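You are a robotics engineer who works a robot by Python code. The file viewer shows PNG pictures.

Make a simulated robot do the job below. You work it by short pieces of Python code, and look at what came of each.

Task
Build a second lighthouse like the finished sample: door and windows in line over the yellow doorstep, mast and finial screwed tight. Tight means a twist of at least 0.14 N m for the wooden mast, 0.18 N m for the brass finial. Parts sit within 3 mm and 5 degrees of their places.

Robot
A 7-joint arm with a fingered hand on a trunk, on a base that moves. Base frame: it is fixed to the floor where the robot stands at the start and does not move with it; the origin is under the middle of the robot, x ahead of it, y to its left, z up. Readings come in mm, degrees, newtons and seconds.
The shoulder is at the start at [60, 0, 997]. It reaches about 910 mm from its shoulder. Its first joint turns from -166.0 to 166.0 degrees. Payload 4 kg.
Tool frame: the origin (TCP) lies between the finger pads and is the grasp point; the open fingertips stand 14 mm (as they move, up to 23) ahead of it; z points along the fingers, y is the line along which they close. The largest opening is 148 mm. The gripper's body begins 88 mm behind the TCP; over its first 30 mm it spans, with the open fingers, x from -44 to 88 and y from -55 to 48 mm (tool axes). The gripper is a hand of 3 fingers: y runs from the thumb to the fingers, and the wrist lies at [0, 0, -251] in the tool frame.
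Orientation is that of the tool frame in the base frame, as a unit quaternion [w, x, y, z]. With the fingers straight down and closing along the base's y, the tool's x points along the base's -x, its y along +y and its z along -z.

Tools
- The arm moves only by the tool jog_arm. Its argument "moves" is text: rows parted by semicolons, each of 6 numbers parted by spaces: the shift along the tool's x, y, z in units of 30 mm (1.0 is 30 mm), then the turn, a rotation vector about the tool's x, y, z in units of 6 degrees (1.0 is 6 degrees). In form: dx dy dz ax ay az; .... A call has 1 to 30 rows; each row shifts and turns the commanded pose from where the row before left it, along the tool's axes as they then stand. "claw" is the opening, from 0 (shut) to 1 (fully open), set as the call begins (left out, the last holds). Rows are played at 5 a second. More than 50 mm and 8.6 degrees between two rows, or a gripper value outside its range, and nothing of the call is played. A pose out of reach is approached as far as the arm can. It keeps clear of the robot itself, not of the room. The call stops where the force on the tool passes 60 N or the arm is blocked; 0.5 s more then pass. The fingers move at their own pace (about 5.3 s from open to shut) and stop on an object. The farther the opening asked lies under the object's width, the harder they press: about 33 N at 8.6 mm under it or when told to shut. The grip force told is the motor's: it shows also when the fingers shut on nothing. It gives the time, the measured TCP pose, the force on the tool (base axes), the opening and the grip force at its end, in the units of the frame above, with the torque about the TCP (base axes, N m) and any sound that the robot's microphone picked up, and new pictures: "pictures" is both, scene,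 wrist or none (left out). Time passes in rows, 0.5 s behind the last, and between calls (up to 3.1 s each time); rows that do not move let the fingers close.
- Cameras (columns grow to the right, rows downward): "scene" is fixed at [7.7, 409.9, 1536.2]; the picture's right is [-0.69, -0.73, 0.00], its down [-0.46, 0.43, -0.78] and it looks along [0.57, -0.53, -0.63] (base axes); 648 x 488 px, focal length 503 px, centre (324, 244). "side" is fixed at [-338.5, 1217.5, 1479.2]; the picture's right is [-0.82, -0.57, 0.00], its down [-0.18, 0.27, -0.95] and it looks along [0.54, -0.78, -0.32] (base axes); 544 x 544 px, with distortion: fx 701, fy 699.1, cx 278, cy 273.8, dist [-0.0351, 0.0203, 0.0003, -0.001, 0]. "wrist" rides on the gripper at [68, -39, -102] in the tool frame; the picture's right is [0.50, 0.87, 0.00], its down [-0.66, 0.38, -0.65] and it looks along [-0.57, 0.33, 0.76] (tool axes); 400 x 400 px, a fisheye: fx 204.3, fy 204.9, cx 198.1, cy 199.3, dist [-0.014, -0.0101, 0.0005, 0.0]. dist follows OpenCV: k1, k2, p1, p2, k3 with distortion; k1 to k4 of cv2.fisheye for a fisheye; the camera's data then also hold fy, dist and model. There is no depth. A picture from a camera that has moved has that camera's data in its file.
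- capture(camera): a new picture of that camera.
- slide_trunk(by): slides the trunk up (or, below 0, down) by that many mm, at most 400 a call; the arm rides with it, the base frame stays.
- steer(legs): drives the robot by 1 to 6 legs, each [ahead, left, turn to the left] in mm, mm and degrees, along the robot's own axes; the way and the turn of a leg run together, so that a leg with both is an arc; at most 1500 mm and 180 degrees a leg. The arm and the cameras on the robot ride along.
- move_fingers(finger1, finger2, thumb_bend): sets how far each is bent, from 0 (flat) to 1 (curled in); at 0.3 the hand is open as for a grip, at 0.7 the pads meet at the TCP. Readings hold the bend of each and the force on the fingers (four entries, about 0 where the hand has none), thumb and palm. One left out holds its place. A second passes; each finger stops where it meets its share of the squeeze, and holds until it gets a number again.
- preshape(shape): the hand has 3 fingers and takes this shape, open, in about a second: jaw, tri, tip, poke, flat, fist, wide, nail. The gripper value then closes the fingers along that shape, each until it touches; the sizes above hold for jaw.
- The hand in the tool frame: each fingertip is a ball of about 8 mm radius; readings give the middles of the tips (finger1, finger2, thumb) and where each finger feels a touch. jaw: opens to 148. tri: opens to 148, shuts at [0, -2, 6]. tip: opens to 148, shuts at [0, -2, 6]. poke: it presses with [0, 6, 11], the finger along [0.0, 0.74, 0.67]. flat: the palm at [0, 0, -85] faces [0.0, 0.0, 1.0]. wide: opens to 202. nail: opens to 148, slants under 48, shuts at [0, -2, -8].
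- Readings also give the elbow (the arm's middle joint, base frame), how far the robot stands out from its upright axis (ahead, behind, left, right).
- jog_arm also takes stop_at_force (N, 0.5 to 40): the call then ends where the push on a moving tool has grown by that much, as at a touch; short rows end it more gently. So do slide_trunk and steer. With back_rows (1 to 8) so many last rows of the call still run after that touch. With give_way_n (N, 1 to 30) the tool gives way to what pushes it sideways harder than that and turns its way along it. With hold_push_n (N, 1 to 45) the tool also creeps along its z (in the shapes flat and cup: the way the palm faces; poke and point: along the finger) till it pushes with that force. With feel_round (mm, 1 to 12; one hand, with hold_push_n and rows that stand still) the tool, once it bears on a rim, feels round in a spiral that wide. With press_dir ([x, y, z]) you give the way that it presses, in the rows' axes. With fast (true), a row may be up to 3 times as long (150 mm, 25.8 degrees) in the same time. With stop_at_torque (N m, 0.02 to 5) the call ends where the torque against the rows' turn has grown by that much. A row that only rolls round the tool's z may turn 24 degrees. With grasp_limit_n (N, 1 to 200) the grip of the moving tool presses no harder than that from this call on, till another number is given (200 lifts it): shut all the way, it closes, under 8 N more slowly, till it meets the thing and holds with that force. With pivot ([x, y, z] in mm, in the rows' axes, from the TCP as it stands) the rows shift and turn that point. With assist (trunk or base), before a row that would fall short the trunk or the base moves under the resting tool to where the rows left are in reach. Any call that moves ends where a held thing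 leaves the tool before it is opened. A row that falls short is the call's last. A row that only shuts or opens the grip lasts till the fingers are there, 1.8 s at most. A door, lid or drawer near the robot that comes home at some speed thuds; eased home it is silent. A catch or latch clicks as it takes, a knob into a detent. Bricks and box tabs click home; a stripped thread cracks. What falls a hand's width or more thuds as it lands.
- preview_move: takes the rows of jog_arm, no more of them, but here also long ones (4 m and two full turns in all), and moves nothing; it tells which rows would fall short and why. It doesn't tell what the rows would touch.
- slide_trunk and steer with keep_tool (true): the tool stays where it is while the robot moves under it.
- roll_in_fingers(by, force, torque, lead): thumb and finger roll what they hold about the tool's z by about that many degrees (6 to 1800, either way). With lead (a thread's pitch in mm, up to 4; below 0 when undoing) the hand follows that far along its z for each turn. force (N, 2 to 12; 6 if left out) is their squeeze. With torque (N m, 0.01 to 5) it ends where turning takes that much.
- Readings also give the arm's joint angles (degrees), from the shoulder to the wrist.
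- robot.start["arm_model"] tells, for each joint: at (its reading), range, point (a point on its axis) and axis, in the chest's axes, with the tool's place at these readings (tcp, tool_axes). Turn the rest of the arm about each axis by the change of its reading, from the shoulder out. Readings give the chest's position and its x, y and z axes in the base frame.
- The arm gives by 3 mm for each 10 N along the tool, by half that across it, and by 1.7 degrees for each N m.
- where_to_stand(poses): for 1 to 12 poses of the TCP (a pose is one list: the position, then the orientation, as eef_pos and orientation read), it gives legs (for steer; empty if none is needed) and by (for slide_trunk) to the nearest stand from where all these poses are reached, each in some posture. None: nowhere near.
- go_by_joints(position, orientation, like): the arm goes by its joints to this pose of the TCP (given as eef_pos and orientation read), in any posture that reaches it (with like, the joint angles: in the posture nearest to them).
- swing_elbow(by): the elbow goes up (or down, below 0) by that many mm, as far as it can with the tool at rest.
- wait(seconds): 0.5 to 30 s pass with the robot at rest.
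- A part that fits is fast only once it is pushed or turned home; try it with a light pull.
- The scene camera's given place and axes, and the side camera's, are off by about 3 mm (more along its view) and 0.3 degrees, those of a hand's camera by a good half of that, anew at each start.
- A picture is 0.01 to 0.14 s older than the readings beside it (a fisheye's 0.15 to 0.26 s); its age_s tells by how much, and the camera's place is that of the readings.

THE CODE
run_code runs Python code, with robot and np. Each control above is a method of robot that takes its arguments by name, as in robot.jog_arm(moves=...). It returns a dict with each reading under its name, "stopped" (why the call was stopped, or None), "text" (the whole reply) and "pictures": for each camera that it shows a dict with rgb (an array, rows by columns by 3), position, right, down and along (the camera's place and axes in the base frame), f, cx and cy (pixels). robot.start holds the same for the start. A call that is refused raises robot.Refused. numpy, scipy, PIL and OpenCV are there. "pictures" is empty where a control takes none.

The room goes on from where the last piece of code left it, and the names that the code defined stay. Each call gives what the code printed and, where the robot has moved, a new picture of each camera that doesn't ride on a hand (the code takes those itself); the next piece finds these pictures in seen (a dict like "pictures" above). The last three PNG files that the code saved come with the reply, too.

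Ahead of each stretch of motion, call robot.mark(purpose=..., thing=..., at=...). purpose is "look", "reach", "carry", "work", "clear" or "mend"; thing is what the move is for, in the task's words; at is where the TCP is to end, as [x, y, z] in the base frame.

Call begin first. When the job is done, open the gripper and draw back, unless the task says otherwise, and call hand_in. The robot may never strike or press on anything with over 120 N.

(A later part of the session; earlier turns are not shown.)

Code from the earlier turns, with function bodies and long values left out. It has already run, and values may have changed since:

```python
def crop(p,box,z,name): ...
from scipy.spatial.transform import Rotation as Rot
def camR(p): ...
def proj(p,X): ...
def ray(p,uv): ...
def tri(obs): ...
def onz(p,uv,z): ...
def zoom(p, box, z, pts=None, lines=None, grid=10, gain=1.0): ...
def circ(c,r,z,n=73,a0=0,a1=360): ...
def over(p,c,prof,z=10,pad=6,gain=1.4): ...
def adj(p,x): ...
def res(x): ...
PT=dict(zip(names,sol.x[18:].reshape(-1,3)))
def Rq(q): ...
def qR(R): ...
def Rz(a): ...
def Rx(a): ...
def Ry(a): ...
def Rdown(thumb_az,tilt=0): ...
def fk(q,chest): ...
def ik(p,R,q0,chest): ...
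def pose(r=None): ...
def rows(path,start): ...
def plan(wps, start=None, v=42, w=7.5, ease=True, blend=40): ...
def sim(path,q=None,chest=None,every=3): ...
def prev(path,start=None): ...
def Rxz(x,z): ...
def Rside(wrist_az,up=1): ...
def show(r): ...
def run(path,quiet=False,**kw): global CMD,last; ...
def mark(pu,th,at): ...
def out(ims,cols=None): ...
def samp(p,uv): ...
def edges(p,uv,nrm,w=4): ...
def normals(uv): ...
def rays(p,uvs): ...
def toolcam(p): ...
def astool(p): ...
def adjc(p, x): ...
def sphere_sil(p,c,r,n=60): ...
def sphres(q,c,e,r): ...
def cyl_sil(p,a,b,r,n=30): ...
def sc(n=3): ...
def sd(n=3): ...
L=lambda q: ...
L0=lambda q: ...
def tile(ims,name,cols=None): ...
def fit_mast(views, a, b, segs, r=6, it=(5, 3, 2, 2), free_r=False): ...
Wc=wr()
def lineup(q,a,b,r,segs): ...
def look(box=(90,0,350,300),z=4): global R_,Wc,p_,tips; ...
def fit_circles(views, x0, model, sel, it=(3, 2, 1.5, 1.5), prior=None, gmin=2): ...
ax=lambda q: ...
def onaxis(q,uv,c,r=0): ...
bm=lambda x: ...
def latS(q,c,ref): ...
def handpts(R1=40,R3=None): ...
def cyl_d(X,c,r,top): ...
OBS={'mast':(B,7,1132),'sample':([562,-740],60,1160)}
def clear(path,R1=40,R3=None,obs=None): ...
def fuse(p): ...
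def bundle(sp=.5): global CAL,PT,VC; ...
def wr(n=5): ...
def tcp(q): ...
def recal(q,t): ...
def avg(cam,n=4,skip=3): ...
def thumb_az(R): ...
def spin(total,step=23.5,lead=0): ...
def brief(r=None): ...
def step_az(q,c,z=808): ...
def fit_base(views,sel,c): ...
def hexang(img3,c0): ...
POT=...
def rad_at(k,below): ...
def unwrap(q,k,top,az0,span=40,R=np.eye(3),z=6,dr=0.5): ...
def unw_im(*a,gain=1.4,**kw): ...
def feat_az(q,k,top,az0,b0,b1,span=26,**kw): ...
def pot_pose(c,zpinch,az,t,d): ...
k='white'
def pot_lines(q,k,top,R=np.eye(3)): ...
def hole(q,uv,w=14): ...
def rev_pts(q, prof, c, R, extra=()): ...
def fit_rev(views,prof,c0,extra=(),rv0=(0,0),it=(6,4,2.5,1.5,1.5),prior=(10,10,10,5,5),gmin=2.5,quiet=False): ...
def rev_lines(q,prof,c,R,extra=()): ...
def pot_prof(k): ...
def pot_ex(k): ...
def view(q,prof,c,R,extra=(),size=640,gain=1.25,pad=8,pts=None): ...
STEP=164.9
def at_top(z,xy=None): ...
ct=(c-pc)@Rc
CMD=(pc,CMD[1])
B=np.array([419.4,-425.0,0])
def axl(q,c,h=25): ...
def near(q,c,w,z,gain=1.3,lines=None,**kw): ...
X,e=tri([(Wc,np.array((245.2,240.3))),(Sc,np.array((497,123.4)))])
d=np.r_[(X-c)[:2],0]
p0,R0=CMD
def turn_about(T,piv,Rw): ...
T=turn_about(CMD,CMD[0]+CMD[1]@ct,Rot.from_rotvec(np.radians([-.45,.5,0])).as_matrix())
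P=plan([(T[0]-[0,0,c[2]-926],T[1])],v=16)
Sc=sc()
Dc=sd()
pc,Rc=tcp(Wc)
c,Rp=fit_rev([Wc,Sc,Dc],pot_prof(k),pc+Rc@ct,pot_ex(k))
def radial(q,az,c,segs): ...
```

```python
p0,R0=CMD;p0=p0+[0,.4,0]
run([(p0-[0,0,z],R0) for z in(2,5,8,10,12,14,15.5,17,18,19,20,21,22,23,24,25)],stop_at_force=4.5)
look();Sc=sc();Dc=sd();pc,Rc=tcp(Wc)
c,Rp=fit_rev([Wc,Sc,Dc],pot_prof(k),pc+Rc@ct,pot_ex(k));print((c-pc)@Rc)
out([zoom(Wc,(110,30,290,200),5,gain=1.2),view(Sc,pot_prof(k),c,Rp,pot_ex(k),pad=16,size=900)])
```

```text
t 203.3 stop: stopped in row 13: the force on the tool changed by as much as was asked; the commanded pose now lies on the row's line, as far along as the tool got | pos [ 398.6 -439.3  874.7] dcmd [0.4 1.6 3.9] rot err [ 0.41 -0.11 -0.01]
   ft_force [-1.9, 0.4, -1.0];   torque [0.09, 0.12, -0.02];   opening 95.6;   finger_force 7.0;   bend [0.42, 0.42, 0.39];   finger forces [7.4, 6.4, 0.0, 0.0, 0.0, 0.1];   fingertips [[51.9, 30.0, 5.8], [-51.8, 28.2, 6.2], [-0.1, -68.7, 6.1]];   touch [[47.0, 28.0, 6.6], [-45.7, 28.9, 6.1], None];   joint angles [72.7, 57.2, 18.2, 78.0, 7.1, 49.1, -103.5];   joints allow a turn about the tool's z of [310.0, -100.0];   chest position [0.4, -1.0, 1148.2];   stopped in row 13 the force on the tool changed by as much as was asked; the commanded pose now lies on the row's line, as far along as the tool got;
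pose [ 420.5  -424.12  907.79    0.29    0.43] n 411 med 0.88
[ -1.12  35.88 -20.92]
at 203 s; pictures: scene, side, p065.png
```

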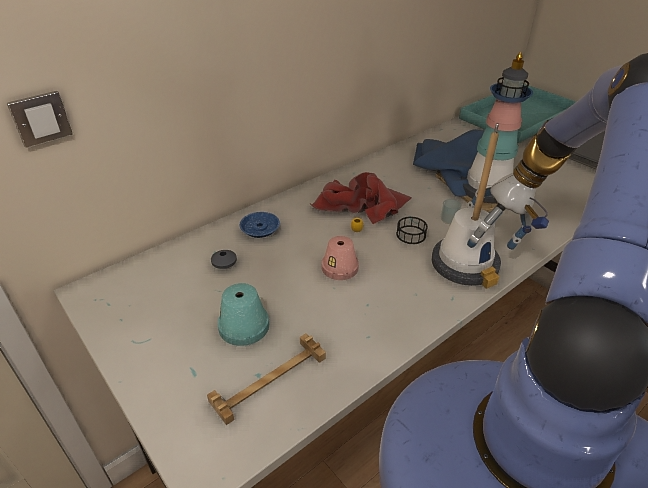

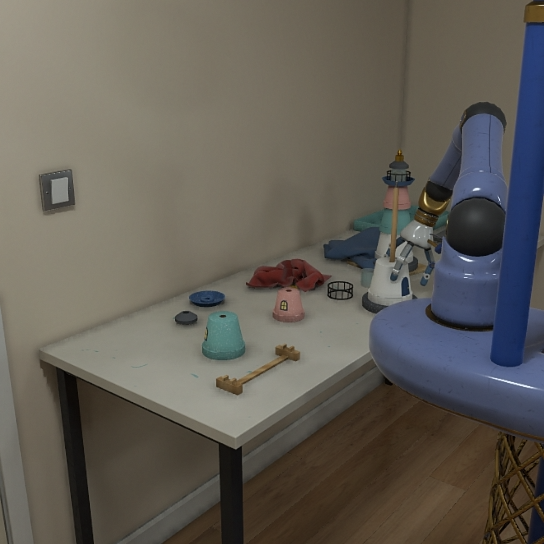

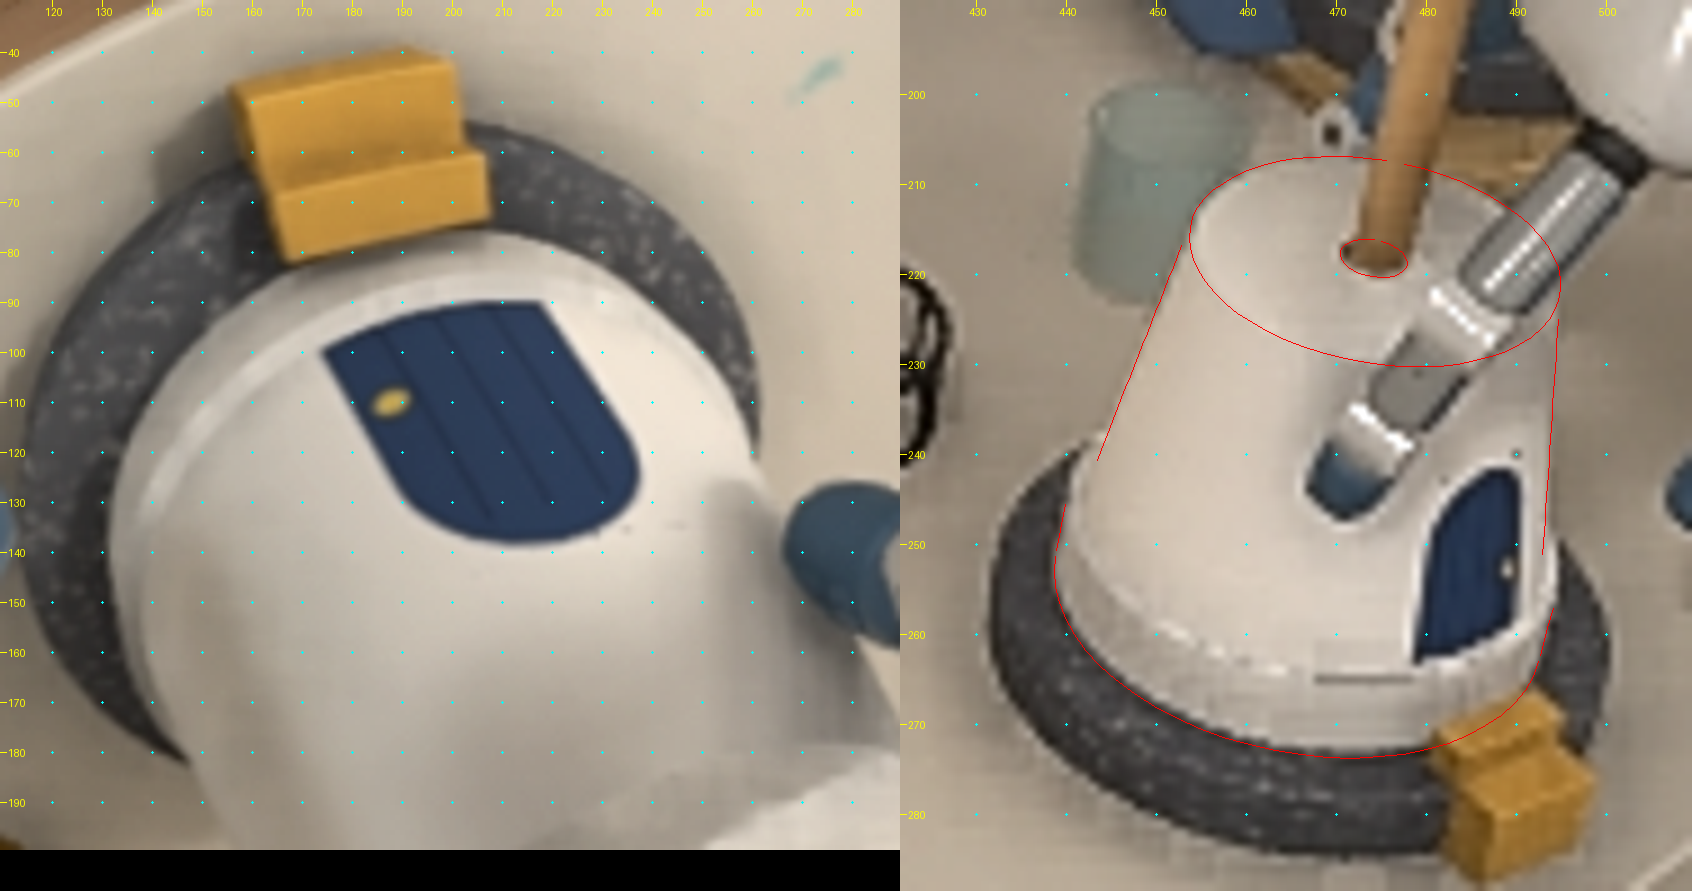

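```python
CW=c.copy();OBS['white']=(B,47,908);OBS['pink']=(PT['pink'],41,854);OBS['teal']=(PT['teal'],38,869)
CMD=(pc,CMD[1]);az1=thumb_az(CMD[1])%360;back=np.array([np.cos(np.radians(az1)),np.sin(np.radians(az1)),0])
k='teal';below=22;tl=25;d0=(rad_at(k,below)+5.5)*np.tan(np.radians(30))+.7;azg=100;top=PT[k].copy()
Gp=pot_pose(top,top[2]-.5-below,azg,tl,d0)
P=plan([(pc+back*22+[0,0,38],CMD[1]),(pc+back*95+[0,0,70],CMD[1]),([320,-340,965],Rdown(195,22)),([480,-90,965],Rdown(140,23)),(Gp[0]+[0,0,85],Gp[1]),(Gp[0]+[0,0,34],Gp[1])],blend=50,v=44);print(len(P))
clear(P[1:],71);prev(P);sim(P,every=4)
```

```text
23
mast min clearance 29 at row 0; sample min clearance 209 at row 1; white min clearance 7 at row 0; pink min clearance 145 at row 14; teal min clearance 20 at row 21; 
every row is in reach
fingertips at the last pose, as now bent (base frame): [[664.0, 64.0, 878.0], [562.0, 46.0, 878.0], [598.0, 142.0, 836.0]]
0 [ 393. -443.  888.] [  73.   56.   18.   78.    7.   50. -104.] 0.0 elbow [ 157. -284. 1308.]
4 [ 322. -450.  951.] [  82.   45.   18.   87.   10.   53. -105.] 0.0 elbow [ 108. -258. 1363.]
8 [ 349. -295.  965.] [ 77.  22.  23. 127.  27.  24. -86.] 0.0 elbow [ 109. -153. 1447.]
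12 [ 433. -164.  965.] [ 12.  16. -13. 136.  29.   6. -28.] 0.1 elbow [ 181.  -34. 1463.]
16 [520. -35. 953.] [-51.  42. -56. 118.  32.  26.  32.] 0.0 elbow [ 236.  167. 1385.]
20 [605.  82. 911.] [-52.  70. -60.  78.  35.  59.  77.] 0.0 elbow [ 284.  233. 1247.]
22 [607.  84. 875.] [-51.  73. -58.  77.  37.  57.  79.] 0.0 elbow [ 291.  234. 1226.]
at 203 s; pictures: scene, side
```

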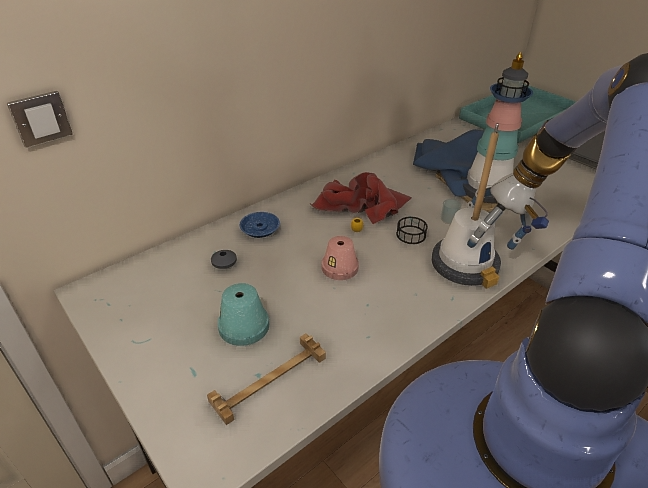

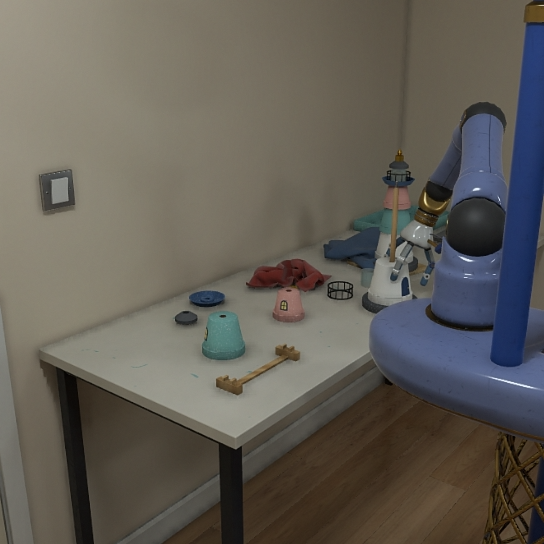

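```python
P=plan([(pc+back*22+[0,0,38],CMD[1]),(pc+back*95+[0,0,70],Rdown(az1,18)),([320,-340,985],Rdown(195,8)),([480,-90,985],Rdown(140,6)),(Gp[0]+[0,0,85],Gp[1]),(Gp[0]+[0,0,34],Gp[1])],blend=50,v=44);print(len(P))
clear(P[1:],69);r=robot.preview_move(moves=rows(P,CMD));print(r['text'])
H,rad=handpts(69)
if 'every row' in r['text'] and min((cyl_d(p+H@R.T,*OBS['mast'])-rad).min() for p,R in P[1:])>15:
    mark('clear','white pot with the door',pc+back*95+[0,0,70])
    last=robot.move_fingers(finger1=0.37,finger2=0.37);print(last['fingertips'],last['finger forces'])
    mark('reach','teal pot with a window',Gp[0])
    run(P+[P[-1]]*2,claw=0.82)
    look();Sc=sc();Dc=sd();pc,Rc=tcp(Wc)
    out([zoom(Wc,(60,20,360,300),3,grid=20,lines=pot_lines(Wc,k,top)),view(Sc,pot_prof('white'),CW,np.eye(3),pot_ex('white'),pad=16,size=800)])
```

```text
23
mast min clearance 30 at row 0; sample min clearance 210 at row 1; white min clearance 6 at row 0; pink min clearance 151 at row 14; teal min clearance 18 at row 21; 
every row is in reach
fingertips at the last pose, as now bent (base frame): [[664.0, 64.0, 878.0], [561.0, 46.0, 878.0], [597.0, 142.0, 836.0]]
[[61.1, 34.8, 5.5], [-59.8, 34.5, 5.8], [-0.1, -68.7, 6.1]] [0.0, 0.0, 0.0, 0.1, 0.0, 0.0]
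t 209.3 stop: None | pos [608.9  83.5 871. ] dcmd [ 2.2 -0.7 -4.1] rot err [-0.31  0.27 -0.19]
   ft_force [-0.8, 0.8, -0.3];   mean force [0.13, 0.27, -0.3];   torque [0.04, -0.01, 0.04];   opening 121.1;   finger_force 0.0;   bend [0.37, 0.37, 0.38];   finger forces [0.0, 0.1, 0.1, 0.1, 0.0, 0.0];   fingertips [[60.1, 34.6, 5.1], [-60.5, 34.1, 5.4], [-0.3, -67.9, 6.3]];   joint angles [-33.0, 60.5, -22.6, 75.3, -6.7, 51.6, 105.1];   joints allow a turn about the tool's z of [100.0, -310.0];   chest position [0.4, -0.7, 1148.2];
at 209 s; pictures: scene, side, p066.png
```

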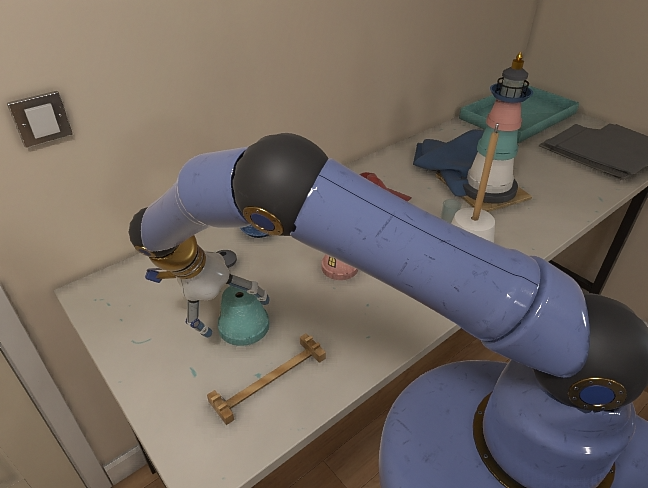

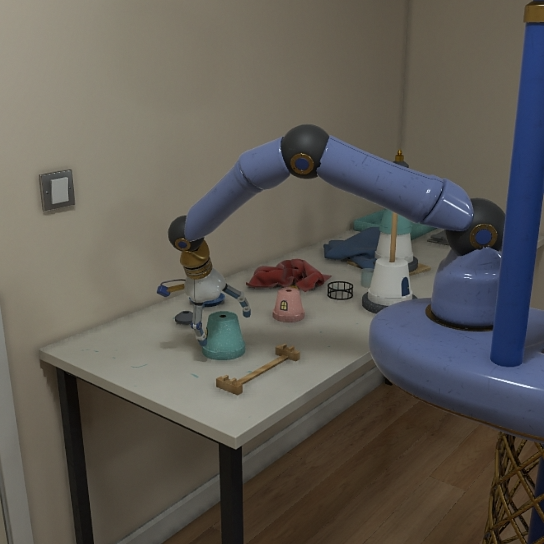

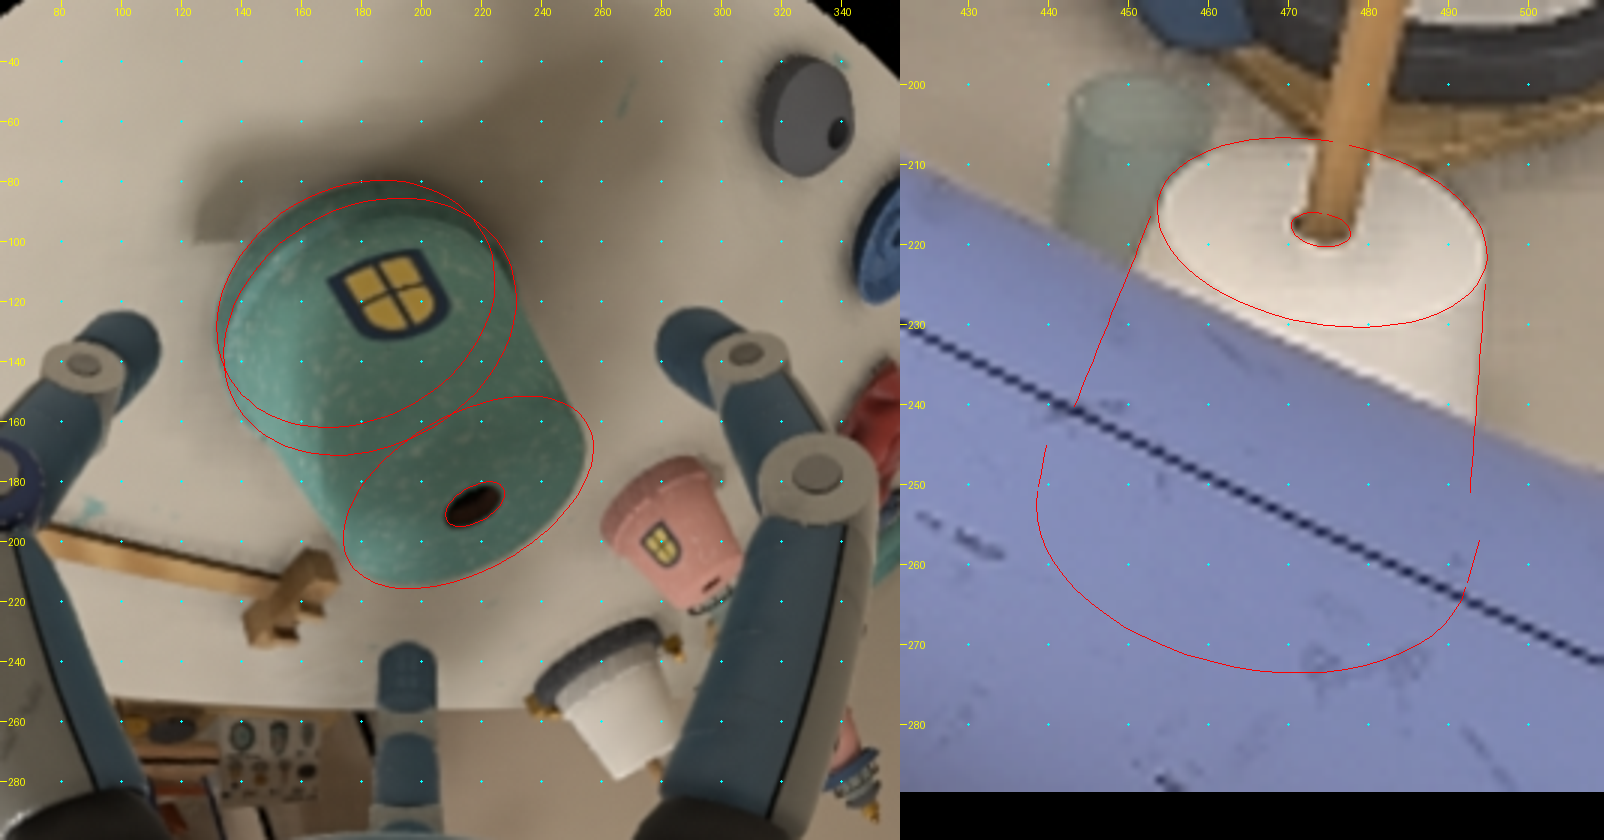

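```python
Wteal=Wc;POT['teal']['rt']=33.2
c,Rp=fit_rev([Wc,Sc,Dc],pot_prof(k),top,pot_ex(k),prior=(10,10,10,.01,.01));print(feat_az(Wc,k,c,58,33,52))
d0=(rad_at(k,below)+5.5)*np.tan(np.radians(30))+1;Gp=pot_pose(c,c[2]-below,azg,tl,d0);CMD=(pc,CMD[1])
run(plan([Gp],v=17),claw=0.66,quiet=True)
last=robot.move_fingers(finger1=0.5,finger2=0.5);show(last)
if min(last['finger forces'][:2])>4:
    mark('carry','teal pot with a window',pot_pose(B,960,azg+107,tl,21)[0])
    run([(CMD[0]+[0,0,z],CMD[1]) for z in(2,6,14,24,30,30,30)])
look();Sc=sc();Dc=sd();pc,Rc=tcp(Wc)
c,Rp=fit_rev([Wc,Sc,Dc],pot_prof(k),pc+Rc@[0,d0-4+below*np.sin(np.radians(tl)),5-below*np.cos(np.radians(tl))],pot_ex(k));print((c-pc)@Rc,feat_az(Wc,k,c,58,33,52,R=Rp))
out([view(q,pot_prof(k),c,Rp,pot_ex(k)) for q in(Wc,Sc,Dc)])
```

```text
pose [610.42  58.79 869.04   0.     0.  ] n 441 med 0.83
[[50.0, 49.9, 50.2], [36.0, 35.8, 36.3]]
t 211.6 stop: None | pos [604.4  83.  841.3] dcmd [-1.6 -1.1 -0.4] rot err [-0.41  0.15 -0.17]
   ft_force [0.7, -1.8, 2.1];   mean force [0.71, -0.84, 1.41];   torque [-0.06, -0.02, -0.02];   opening 74.2;   finger_force 9.4;   bend [0.49, 0.48, 0.45];   finger forces [10.0, 9.4, 0.0, 0.1, 0.1, 0.0];   fingertips [[41.8, 22.0, 6.6], [-43.3, 21.4, 6.8], [0.4, -56.9, 6.4]];   touch [[37.3, 20.8, 6.6], [-37.3, 22.4, 7.0], None];   joint angles [-33.3, 63.2, -22.5, 75.9, -6.4, 48.6, 106.3];   chest position [0.4, -0.8, 1148.2];
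t 213.1 stop: None | pos [604.   82.9 871.8] dcmd [-2.  -1.2  0.1] rot err [-0.3   0.16 -0.17]
   ft_force [-0.4, 0.0, -2.8];   mean force [-0.3, -0.11, -1.68];   torque [0.03, 0.02, 0.0];   opening 72.9;   finger_force 8.7;   bend [0.49, 0.49, 0.45];   finger forces [9.3, 9.2, 0.0, 0.0, 0.1, 0.0];   fingertips [[42.3, 20.7, 5.4], [-41.8, 22.0, 5.8], [0.4, -56.9, 6.4]];   touch [[36.9, 19.8, 7.8], [-36.4, 21.5, 7.5], None];   joint angles [-33.5, 59.6, -22.9, 77.4, -6.6, 50.4, 105.0];   joints allow a turn about the tool's z of [100.0, -310.0];   chest position [0.6, -0.6, 1148.2];
pose [607.18  60.64 897.17   1.45   0.53] n 409 med 0.93
[ -1.32  31.21 -13.24] [[52.6, 52.6, 50.7], [33.2, 33.8, 37.5]]
at 213 s; pictures: scene, side, p067.png
```

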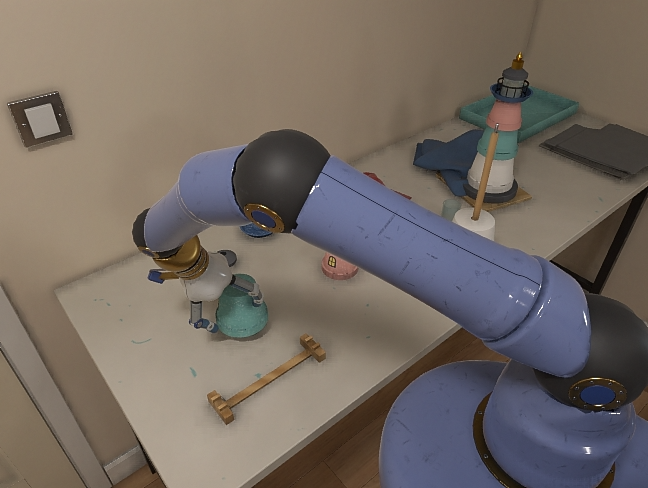

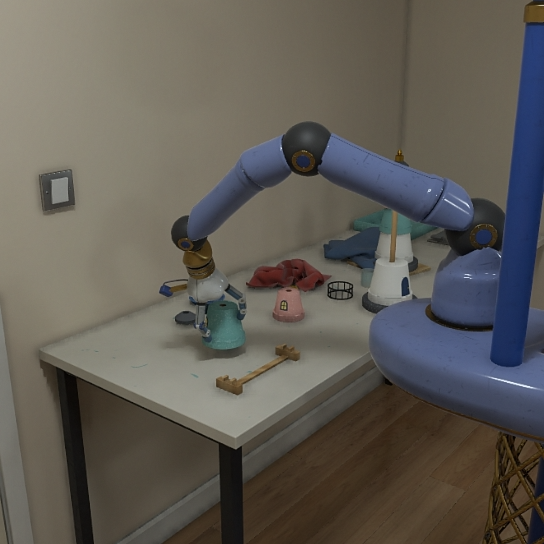

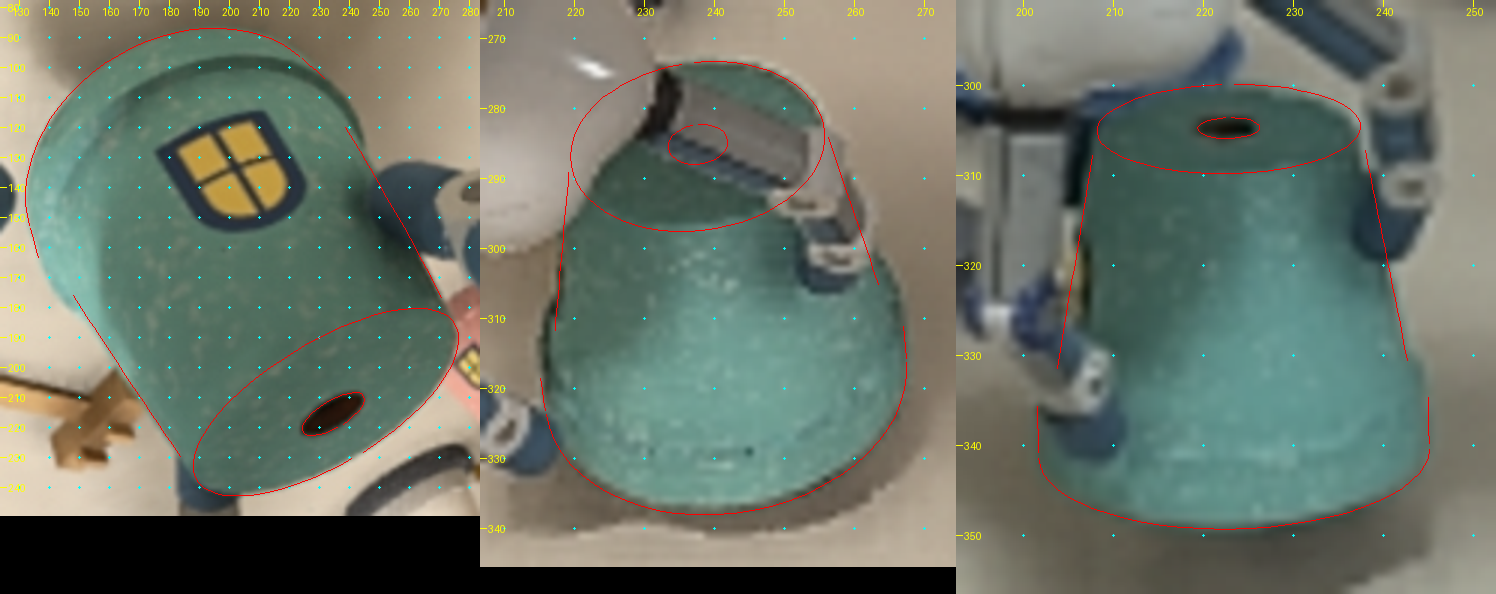

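```python
fa=feat_az(Wc,k,c,51,33,52,R=Rp);print(fa);win=np.median(fa[0])
ct=(c-pc)@Rc;CMD=(pc,CMD[1]);Rh=Rz(STEP-win)@Rp.T@CMD[1];B=np.array([419.4,-424.7,0])
P=plan([(pc+[-10,-25,70],CMD[1]),(at_top(1243,B+[25,110,0])[0],Rz(-18)@Rh),at_top(1243),at_top(1150)],v=40,blend=40);print(len(P))
pts=np.array([p+R@ct for p,R in P]);dd=np.hypot(*(pts[:,:2]-B[:2]).T);print(np.c_[dd,pts[:,2]-88.5-1127].round().tolist()[-12:])
r=robot.preview_move(moves=rows(P,CMD));print(r['text'])
if 'every row' in r['text']:
    run(P+[P[-1]]*2)
    look();Sc=sc();Dc=sd();pc,Rc=tcp(Wc)
    c,Rp=fit_rev([Wc,Sc,Dc],pot_prof(k),pc+Rc@ct,pot_ex(k));print((c-pc)@Rc,feat_az(Wc,k,c,165,33,52,R=Rp))
    a,b=fit_mast([Sc,Dc,Wc],B+[0,0,810],B+[0,0,1126],[[(110,220,(0,1))]]*2+[[(105,140,(0,1))]],r=6.9,free_r=True);print(a,b)
    out([view(q,pot_prof(k),c,Rp,pot_ex(k),pad=50) for q in(Wc,Sc,Dc)])
```

```text
[[52.3, 52.3, 52.0], [34.7, 35.2, 35.7]]
22
[[249.0, -75.0], [219.0, -53.0], [189.0, -32.0], [159.0, -10.0], [129.0, 11.0], [97.0, 24.0], [61.0, 28.0], [25.0, 26.0], [4.0, 9.0], [0.0, -26.0], [0.0, -52.0], [0.0, -66.0]]
every row is in reach
fingertips at the last pose, as now bent (base frame): [[393.0, -385.0, 1132.0], [439.0, -455.0, 1132.0], [357.0, -458.0, 1097.0]]
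t 218.0 stop: None | pos [ 398.9 -431.7 1129.2] dcmd [-1.2  3.6  5. ] rot err [-0.69  0.46 -0.27]
   ft_force [-0.2, -0.1, -2.0];   mean force [0.16, -0.55, -2.76];   torque [0.0, 0.05, 0.0];   opening 72.8;   finger_force 9.4;   bend [0.49, 0.49, 0.45];   finger forces [9.5, 9.4, 0.0, 0.0, 0.0, 0.1];   fingertips [[42.1, 21.5, 5.8], [-41.8, 22.0, 5.8], [0.4, -56.9, 6.4]];   touch [[37.0, 20.0, 7.1], [-37.3, 22.0, 6.3], None];   joint angles [50.9, 36.9, -21.2, 68.9, 38.2, 83.5, -108.1];   joints allow a turn about the tool's z of [290.0, -70.0];   chest position [0.4, -0.9, 1147.8];
pose [ 417.59 -421.03 1154.48   -0.88    0.68] n 413 med 0.88
[ -1.49  30.78 -12.96] [[164.8, 164.7, 164.6], [35.3, 35.3, 35.8]]
fit r 6.78 med res 0.32
[ 420.61 -426.53  810.  ] [ 418.32 -423.5  1126.  ]
at 218 s; pictures: scene, side, p068.png
```

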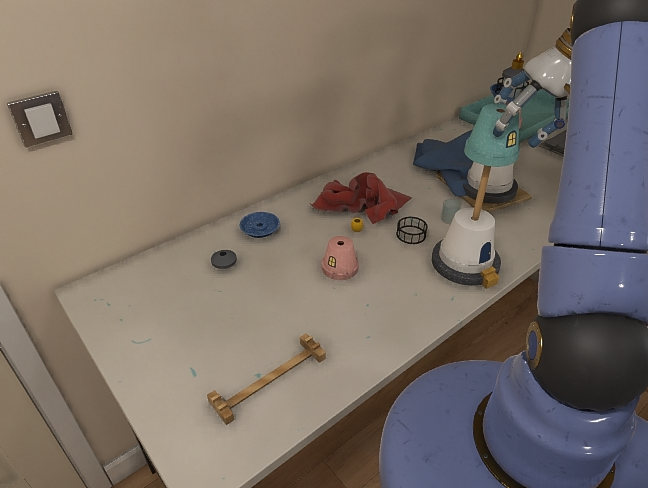

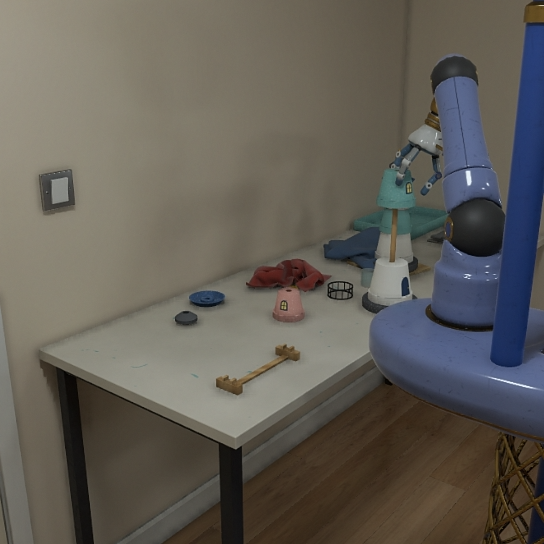

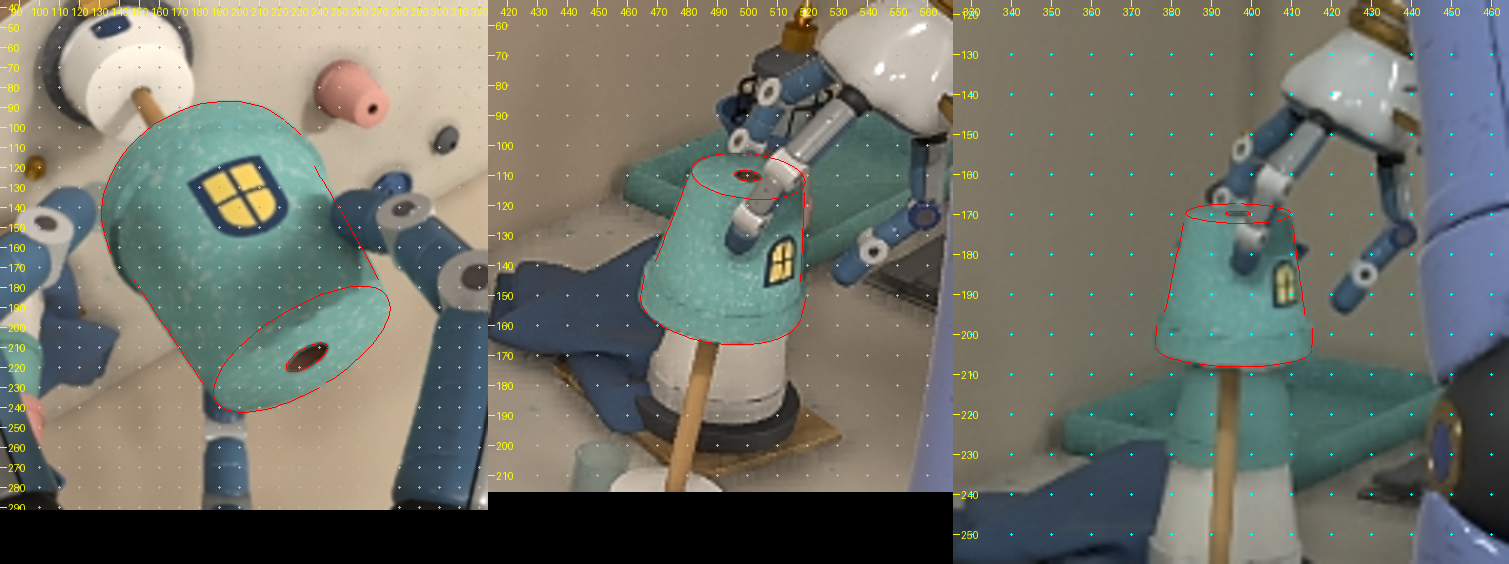

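```python
ct=(c-pc)@Rc;CMD=(pc,CMD[1]);Rh=Rp.T@CMD[1];B=np.array([419.4,-424.8,0])
run([at_top(z) for z in(1150,1145,1140,1135,1130,1125,1121,1118,1117,1117,1117)],stop_at_force=3)
look();Sc=sc();Dc=sd();pc,Rc=tcp(Wc)
c,Rp=fit_rev([Wc,Sc,Dc],pot_prof(k),pc+Rc@ct,pot_ex(k));print((c-pc)@Rc)
out([near(Wc,c,30,12,lines=axl(Wc,c)),near(Sc,c,15,24,lines=axl(Sc,c))])
```

```text
t 220.4 stop: None | pos [ 399.7 -436.6 1089.3] dcmd [-0.8 -1.8 -2. ] rot err [-0.3   0.04 -0.23]
   ft_force [0.1, -0.4, -2.4];   mean force [-0.08, 0.18, -2.33];   torque [-0.01, 0.03, 0.0];   opening 72.8;   finger_force 9.1;   bend [0.49, 0.49, 0.45];   finger forces [9.3, 9.3, 0.0, 0.0, 0.0, 0.1];   fingertips [[42.1, 21.5, 5.8], [-41.8, 22.0, 5.8], [0.4, -56.9, 6.4]];   touch [[36.4, 19.8, 6.8], [-37.3, 22.1, 8.0], None];   joint angles [52.4, 39.9, -19.8, 71.0, 40.0, 80.2, -111.2];   joints allow a turn about the tool's z of [290.0, -70.0];   chest position [0.5, -1.0, 1147.8];
pose [ 418.71 -426.4  1116.25    0.5    -0.2 ] n 394 med 0.87
[ -1.27  30.61 -13.52]
at 220 s; pictures: scene, side, p069.png
```

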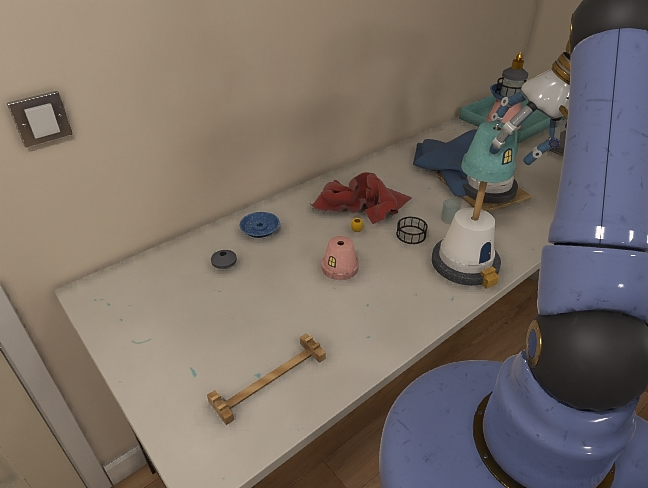

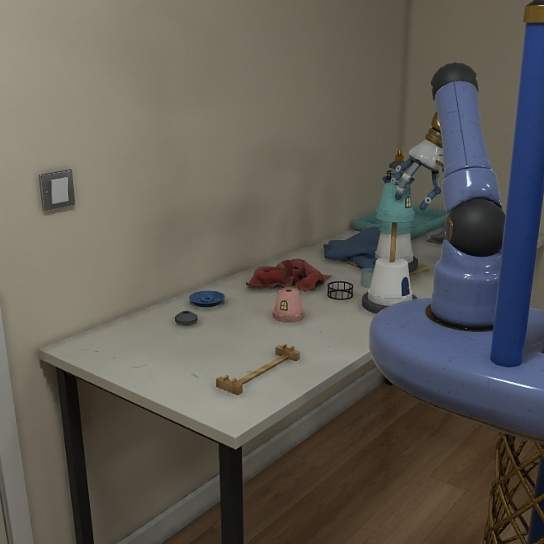

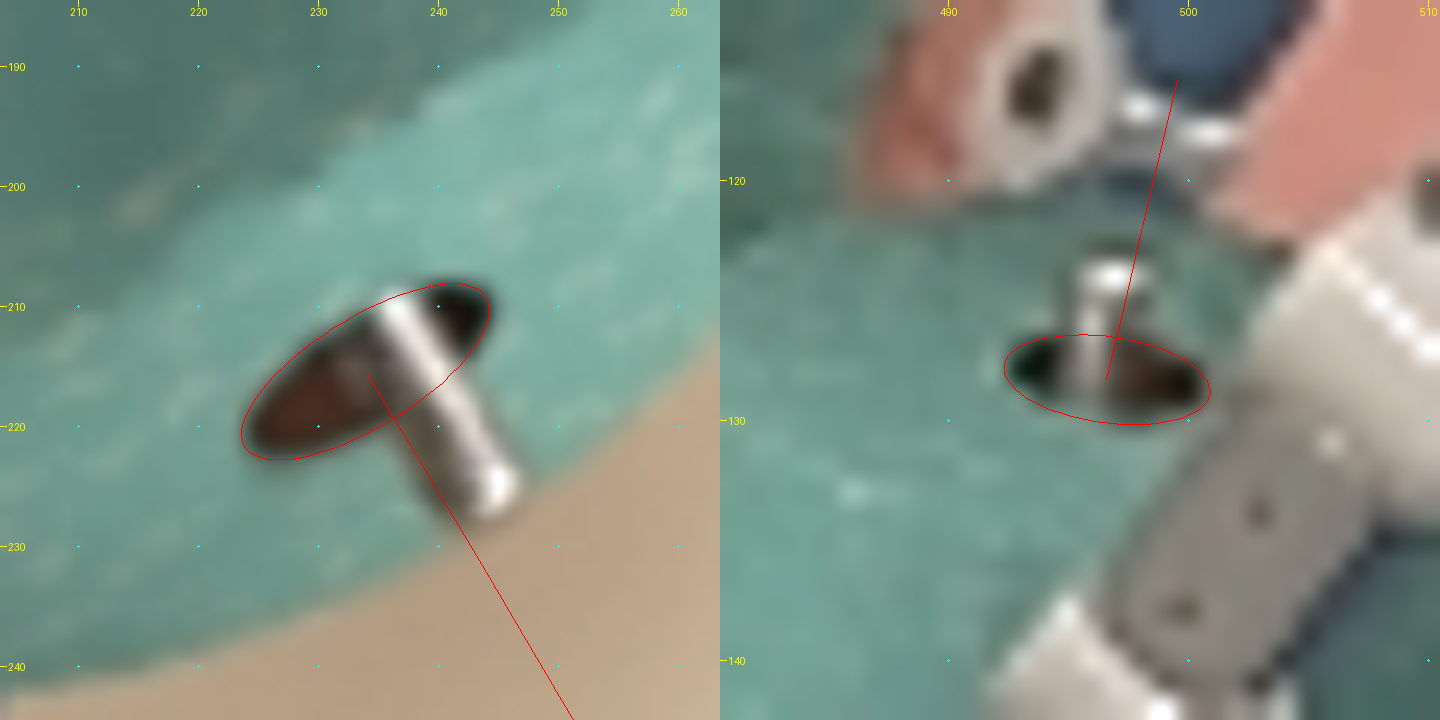

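```python
X,e=tri([(Wc,np.array((243.3,225.2))),(Sc,np.array((497,123.4)))]);print(X,e,X-c)
d=np.r_[(X-c)[:2]*.85,0];p0,R0=CMD
P=[(p0+d-[0,0,z],R0) for z in[0.5,2,4,6,8,10,13,17]+list(range(22,113,5))+[112,112]]
run(P,stop_at_force=3.5)
look();Sc=sc();Dc=sd();pc,Rc=tcp(Wc)
c,Rp=fit_rev([Wc,Sc,Dc],pot_prof(k),pc+Rc@ct,pot_ex(k));print((c-pc)@Rc,[feat_az(q,k,c,165,33,52,R=Rp) for q in(Wc,Sc,Dc)])
SA=tri([(VC['S'],np.array((520,51.5))),(VC['D'],np.array((399.5,149.2)))])[0];print('sample tip',SA)
SZ={n:fit_rev([VC['S'],VC['D']],pot_prof(n),np.r_[SA[:2],z],prior=(1,1,10,.01,.01),it=(3,3,3,2,1.5))[0] for n,z in(('white',912),('teal',986),('pink',1044))}
out([zoom(Wc,(110,30,290,260),4,gain=1.1),zoom(VC['S'],(455,45,545,210),6,gain=1.6,lines=sum([rev_lines(VC['S'],pot_prof(n),SZ[n],np.eye(3)) for n in SZ],[]))])
```

```text
[ 419.28 -424.71 1125.77] [array([0.3, 1. ]), array([-0. ,  0.4])] [0.57 1.7  9.53]
t 226.4 stop: None | pos [ 399.4 -436.7  978.1] dcmd [-1.6 -3.4 -1.2] rot err [-0.3   0.04 -0.23]
   ft_force [1.2, 0.5, -2.5];   mean force [0.23, 0.86, -2.36];   torque [-0.01, 0.0, -0.02];   opening 72.7;   finger_force 9.3;   bend [0.49, 0.49, 0.45];   finger forces [9.7, 9.5, 0.1, 0.1, 0.0, 0.0];   fingertips [[42.1, 21.5, 5.8], [-41.8, 22.0, 5.8], [0.4, -56.9, 6.4]];   touch [[36.8, 20.1, 7.1], [-36.8, 21.7, 6.9], None];   joint angles [52.6, 47.5, -18.5, 78.4, 44.5, 68.2, -120.1];   joints allow a turn about the tool's z of [300.0, -110.0];   chest position [-0.4, 0.5, 1147.3];
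pose [ 418.81 -425.43 1005.     -0.67    1.45] n 377 med 0.83
[ -1.41  31.24 -12.94] [[[165.0, 164.8, 164.8], [35.0, 35.3, 35.7]], [[167.5, 167.6, 167.3], [36.0, 36.2, 37.0]], [[162.7, 165.4, 154.3], [27.5, 33.8, 12.3]]]
sample tip [ 559.93 -739.78 1154.92]
pose [ 560.01 -740.14  914.68    0.     -0.  ] n 191 med 0.45
pose [ 559.35 -738.68  989.72    0.      0.  ] n 223 med 1.12
pose [ 561.71 -739.36 1040.54    0.     -0.  ] n 183 med 1.47
at 226 s; pictures: scene, side, p070.png
```

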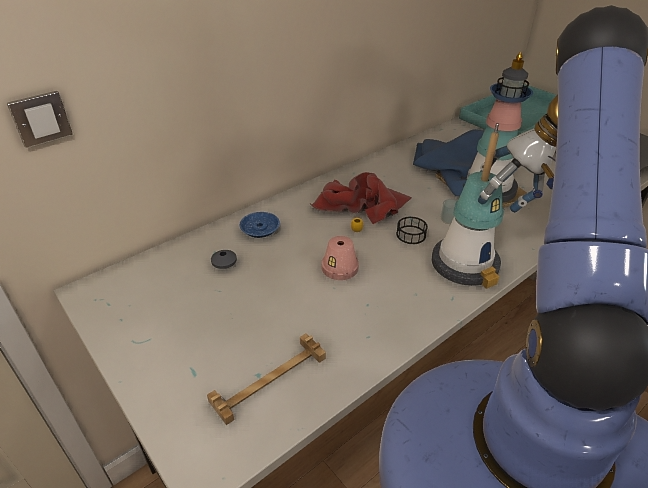

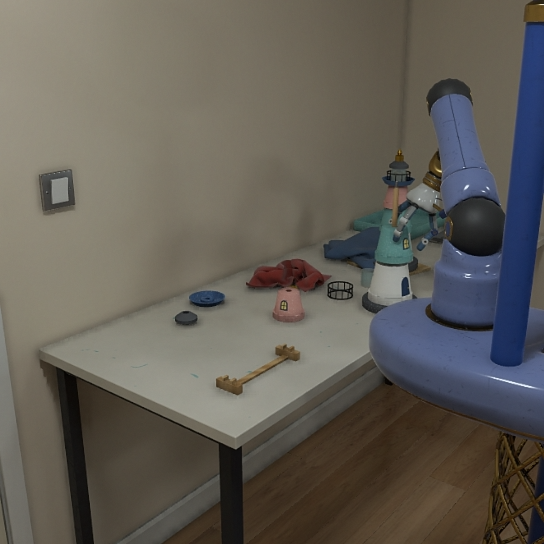

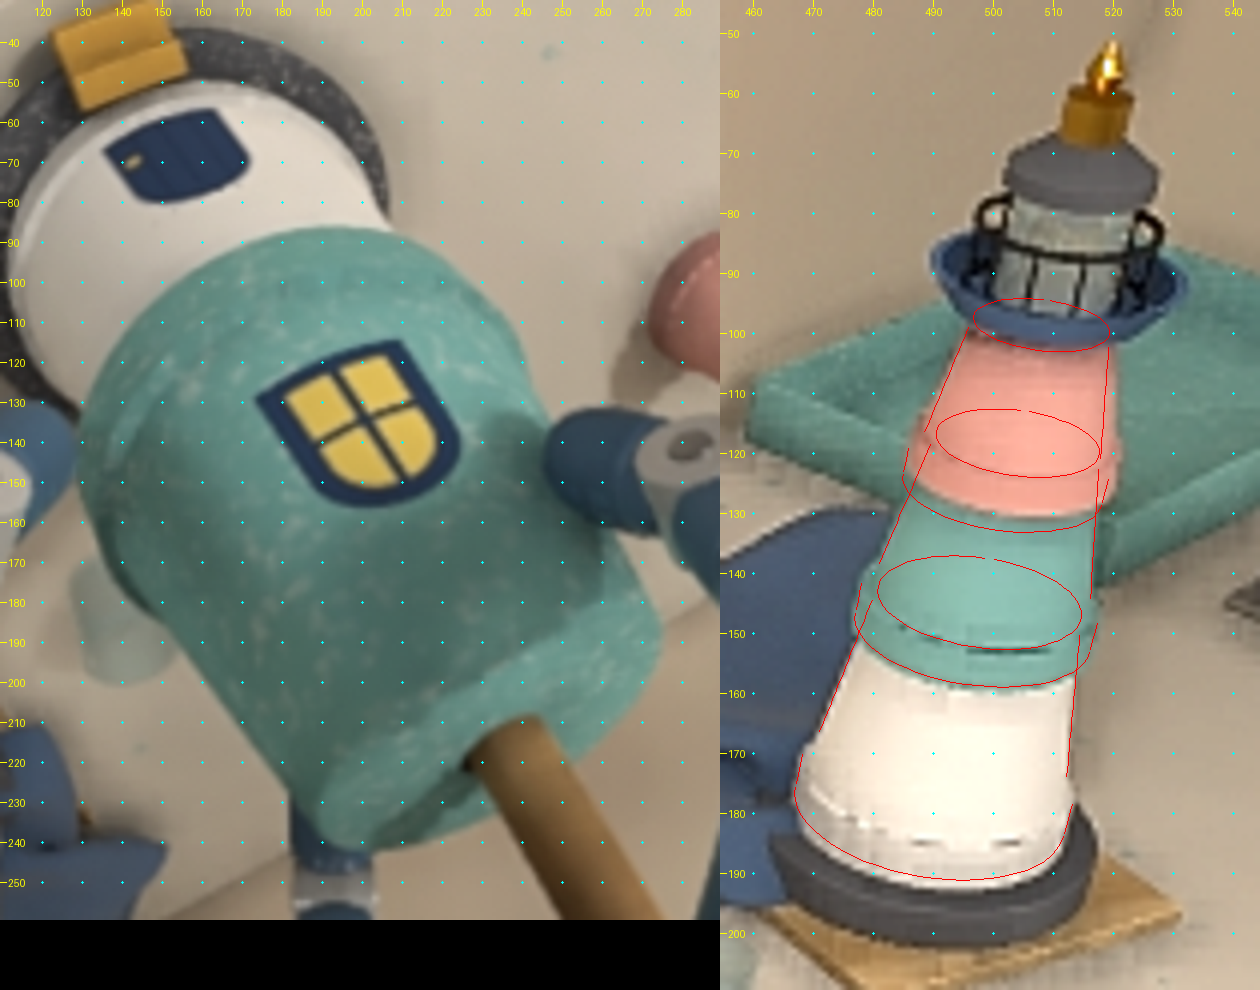

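```python
T=turn_about(CMD,CMD[0]+CMD[1]@ct,Rp.T);T=(T[0]+[.8,.8,0],T[1])
run([(T[0]-[0,0,z],T[1]) for z in(2,4,6,6,6)],stop_at_force=3.5)
look();Sc=sc();Dc=sd();pc,Rc=tcp(Wc)
c,Rp=fit_rev([Wc,Sc,Dc],pot_prof(k),pc+Rc@ct,pot_ex(k));print((c-pc)@Rc,c+Rp@[0,0,-88.5])
cw,Rw=fit_rev([Wc,Sc,Dc],pot_prof('white'),CW,prior=(2,2,1,.2,.2),it=(2.5,2,1.5))
out([view(q,pot_prof(k),c,Rp,pot_ex(k),pad=14) for q in(Wc,Sc,Dc)])
```

```text
t 227.6 stop: None | pos [ 400.2 -433.6  970.9] dcmd [-2.2 -1.4 -1.8] rot err [-0.12  0.08 -0.22]
   ft_force [0.1, -0.1, -2.0];   mean force [0.1, 0.15, -2.05];   torque [-0.01, 0.04, -0.02];   opening 72.6;   finger_force 9.6;   bend [0.49, 0.49, 0.45];   finger forces [9.5, 9.5, 0.0, 0.0, 0.0, 0.1];   fingertips [[42.1, 21.5, 5.8], [-41.8, 22.0, 5.8], [0.4, -56.9, 6.4]];   touch [[36.8, 20.1, 7.3], [-36.8, 20.6, 6.5], None];   joint angles [53.5, 48.1, -17.6, 78.9, 45.7, 67.8, -121.5];   joints allow a turn about the tool's z of [300.0, -110.0];   chest position [-0.4, 0.3, 1147.3];
pose [ 418.57 -424.06  998.14    1.16   -1.25] n 399 med 0.88
[ -1.59  30.66 -13.34] [ 420.51 -422.27  909.68]
pose [ 419.36 -422.71  906.52   -0.08   -0.09] n 292 med 0.79
at 228 s; pictures: scene, side, p071.png
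```

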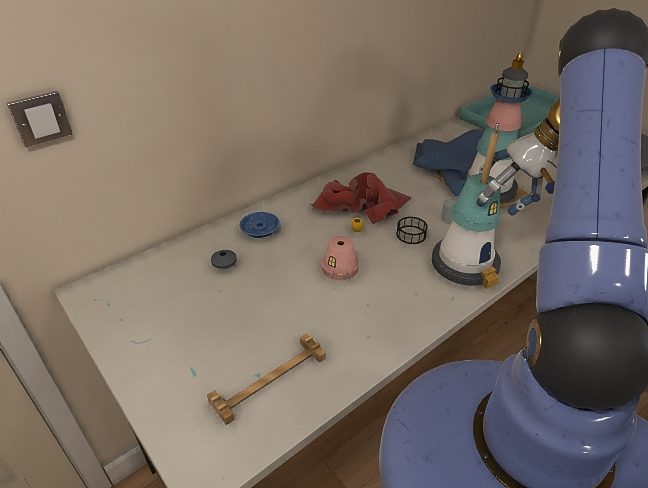

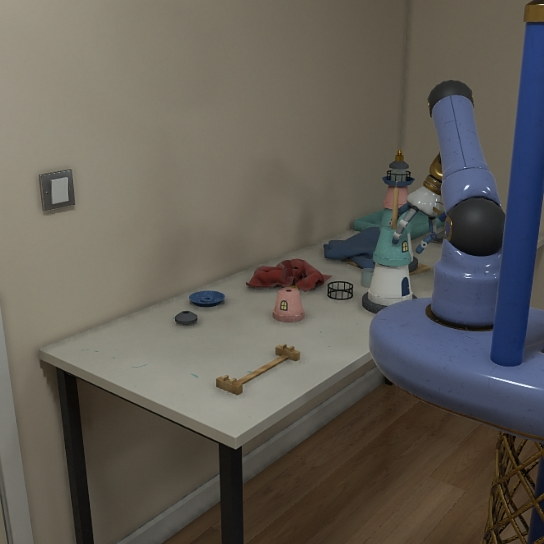

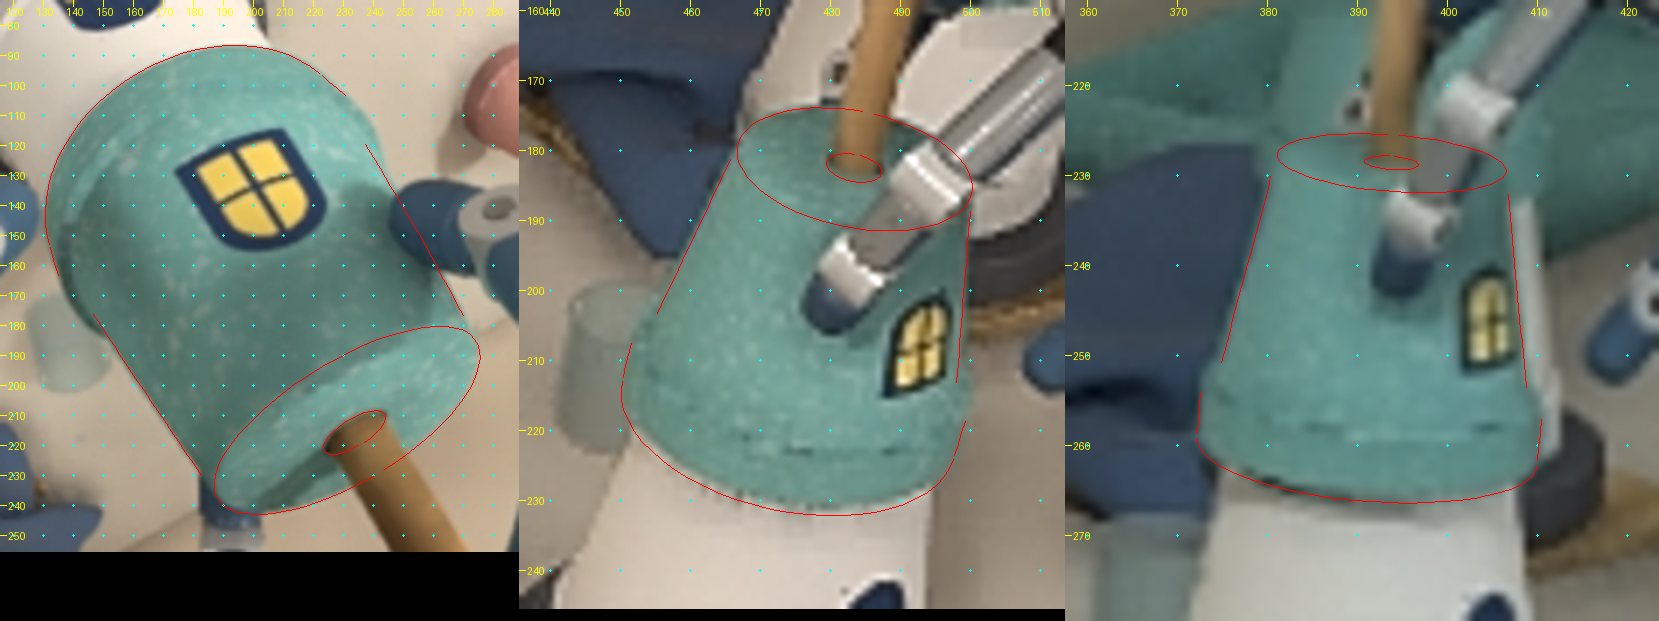

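```python
im=look((0,0,400,400),2); S=sc(); D=sd()
pc,Rc=tcp(Wc); top=pc+Rc@ct; print(pc,top)
out([im,near(S,top-[0,0,40],70,5),near(D,top-[0,0,40],70,5)],3)
```

```text
[ 400.41 -433.48  971.65] [ 418.76 -423.82  997.86]
at 228 s; pictures: p072.png
```

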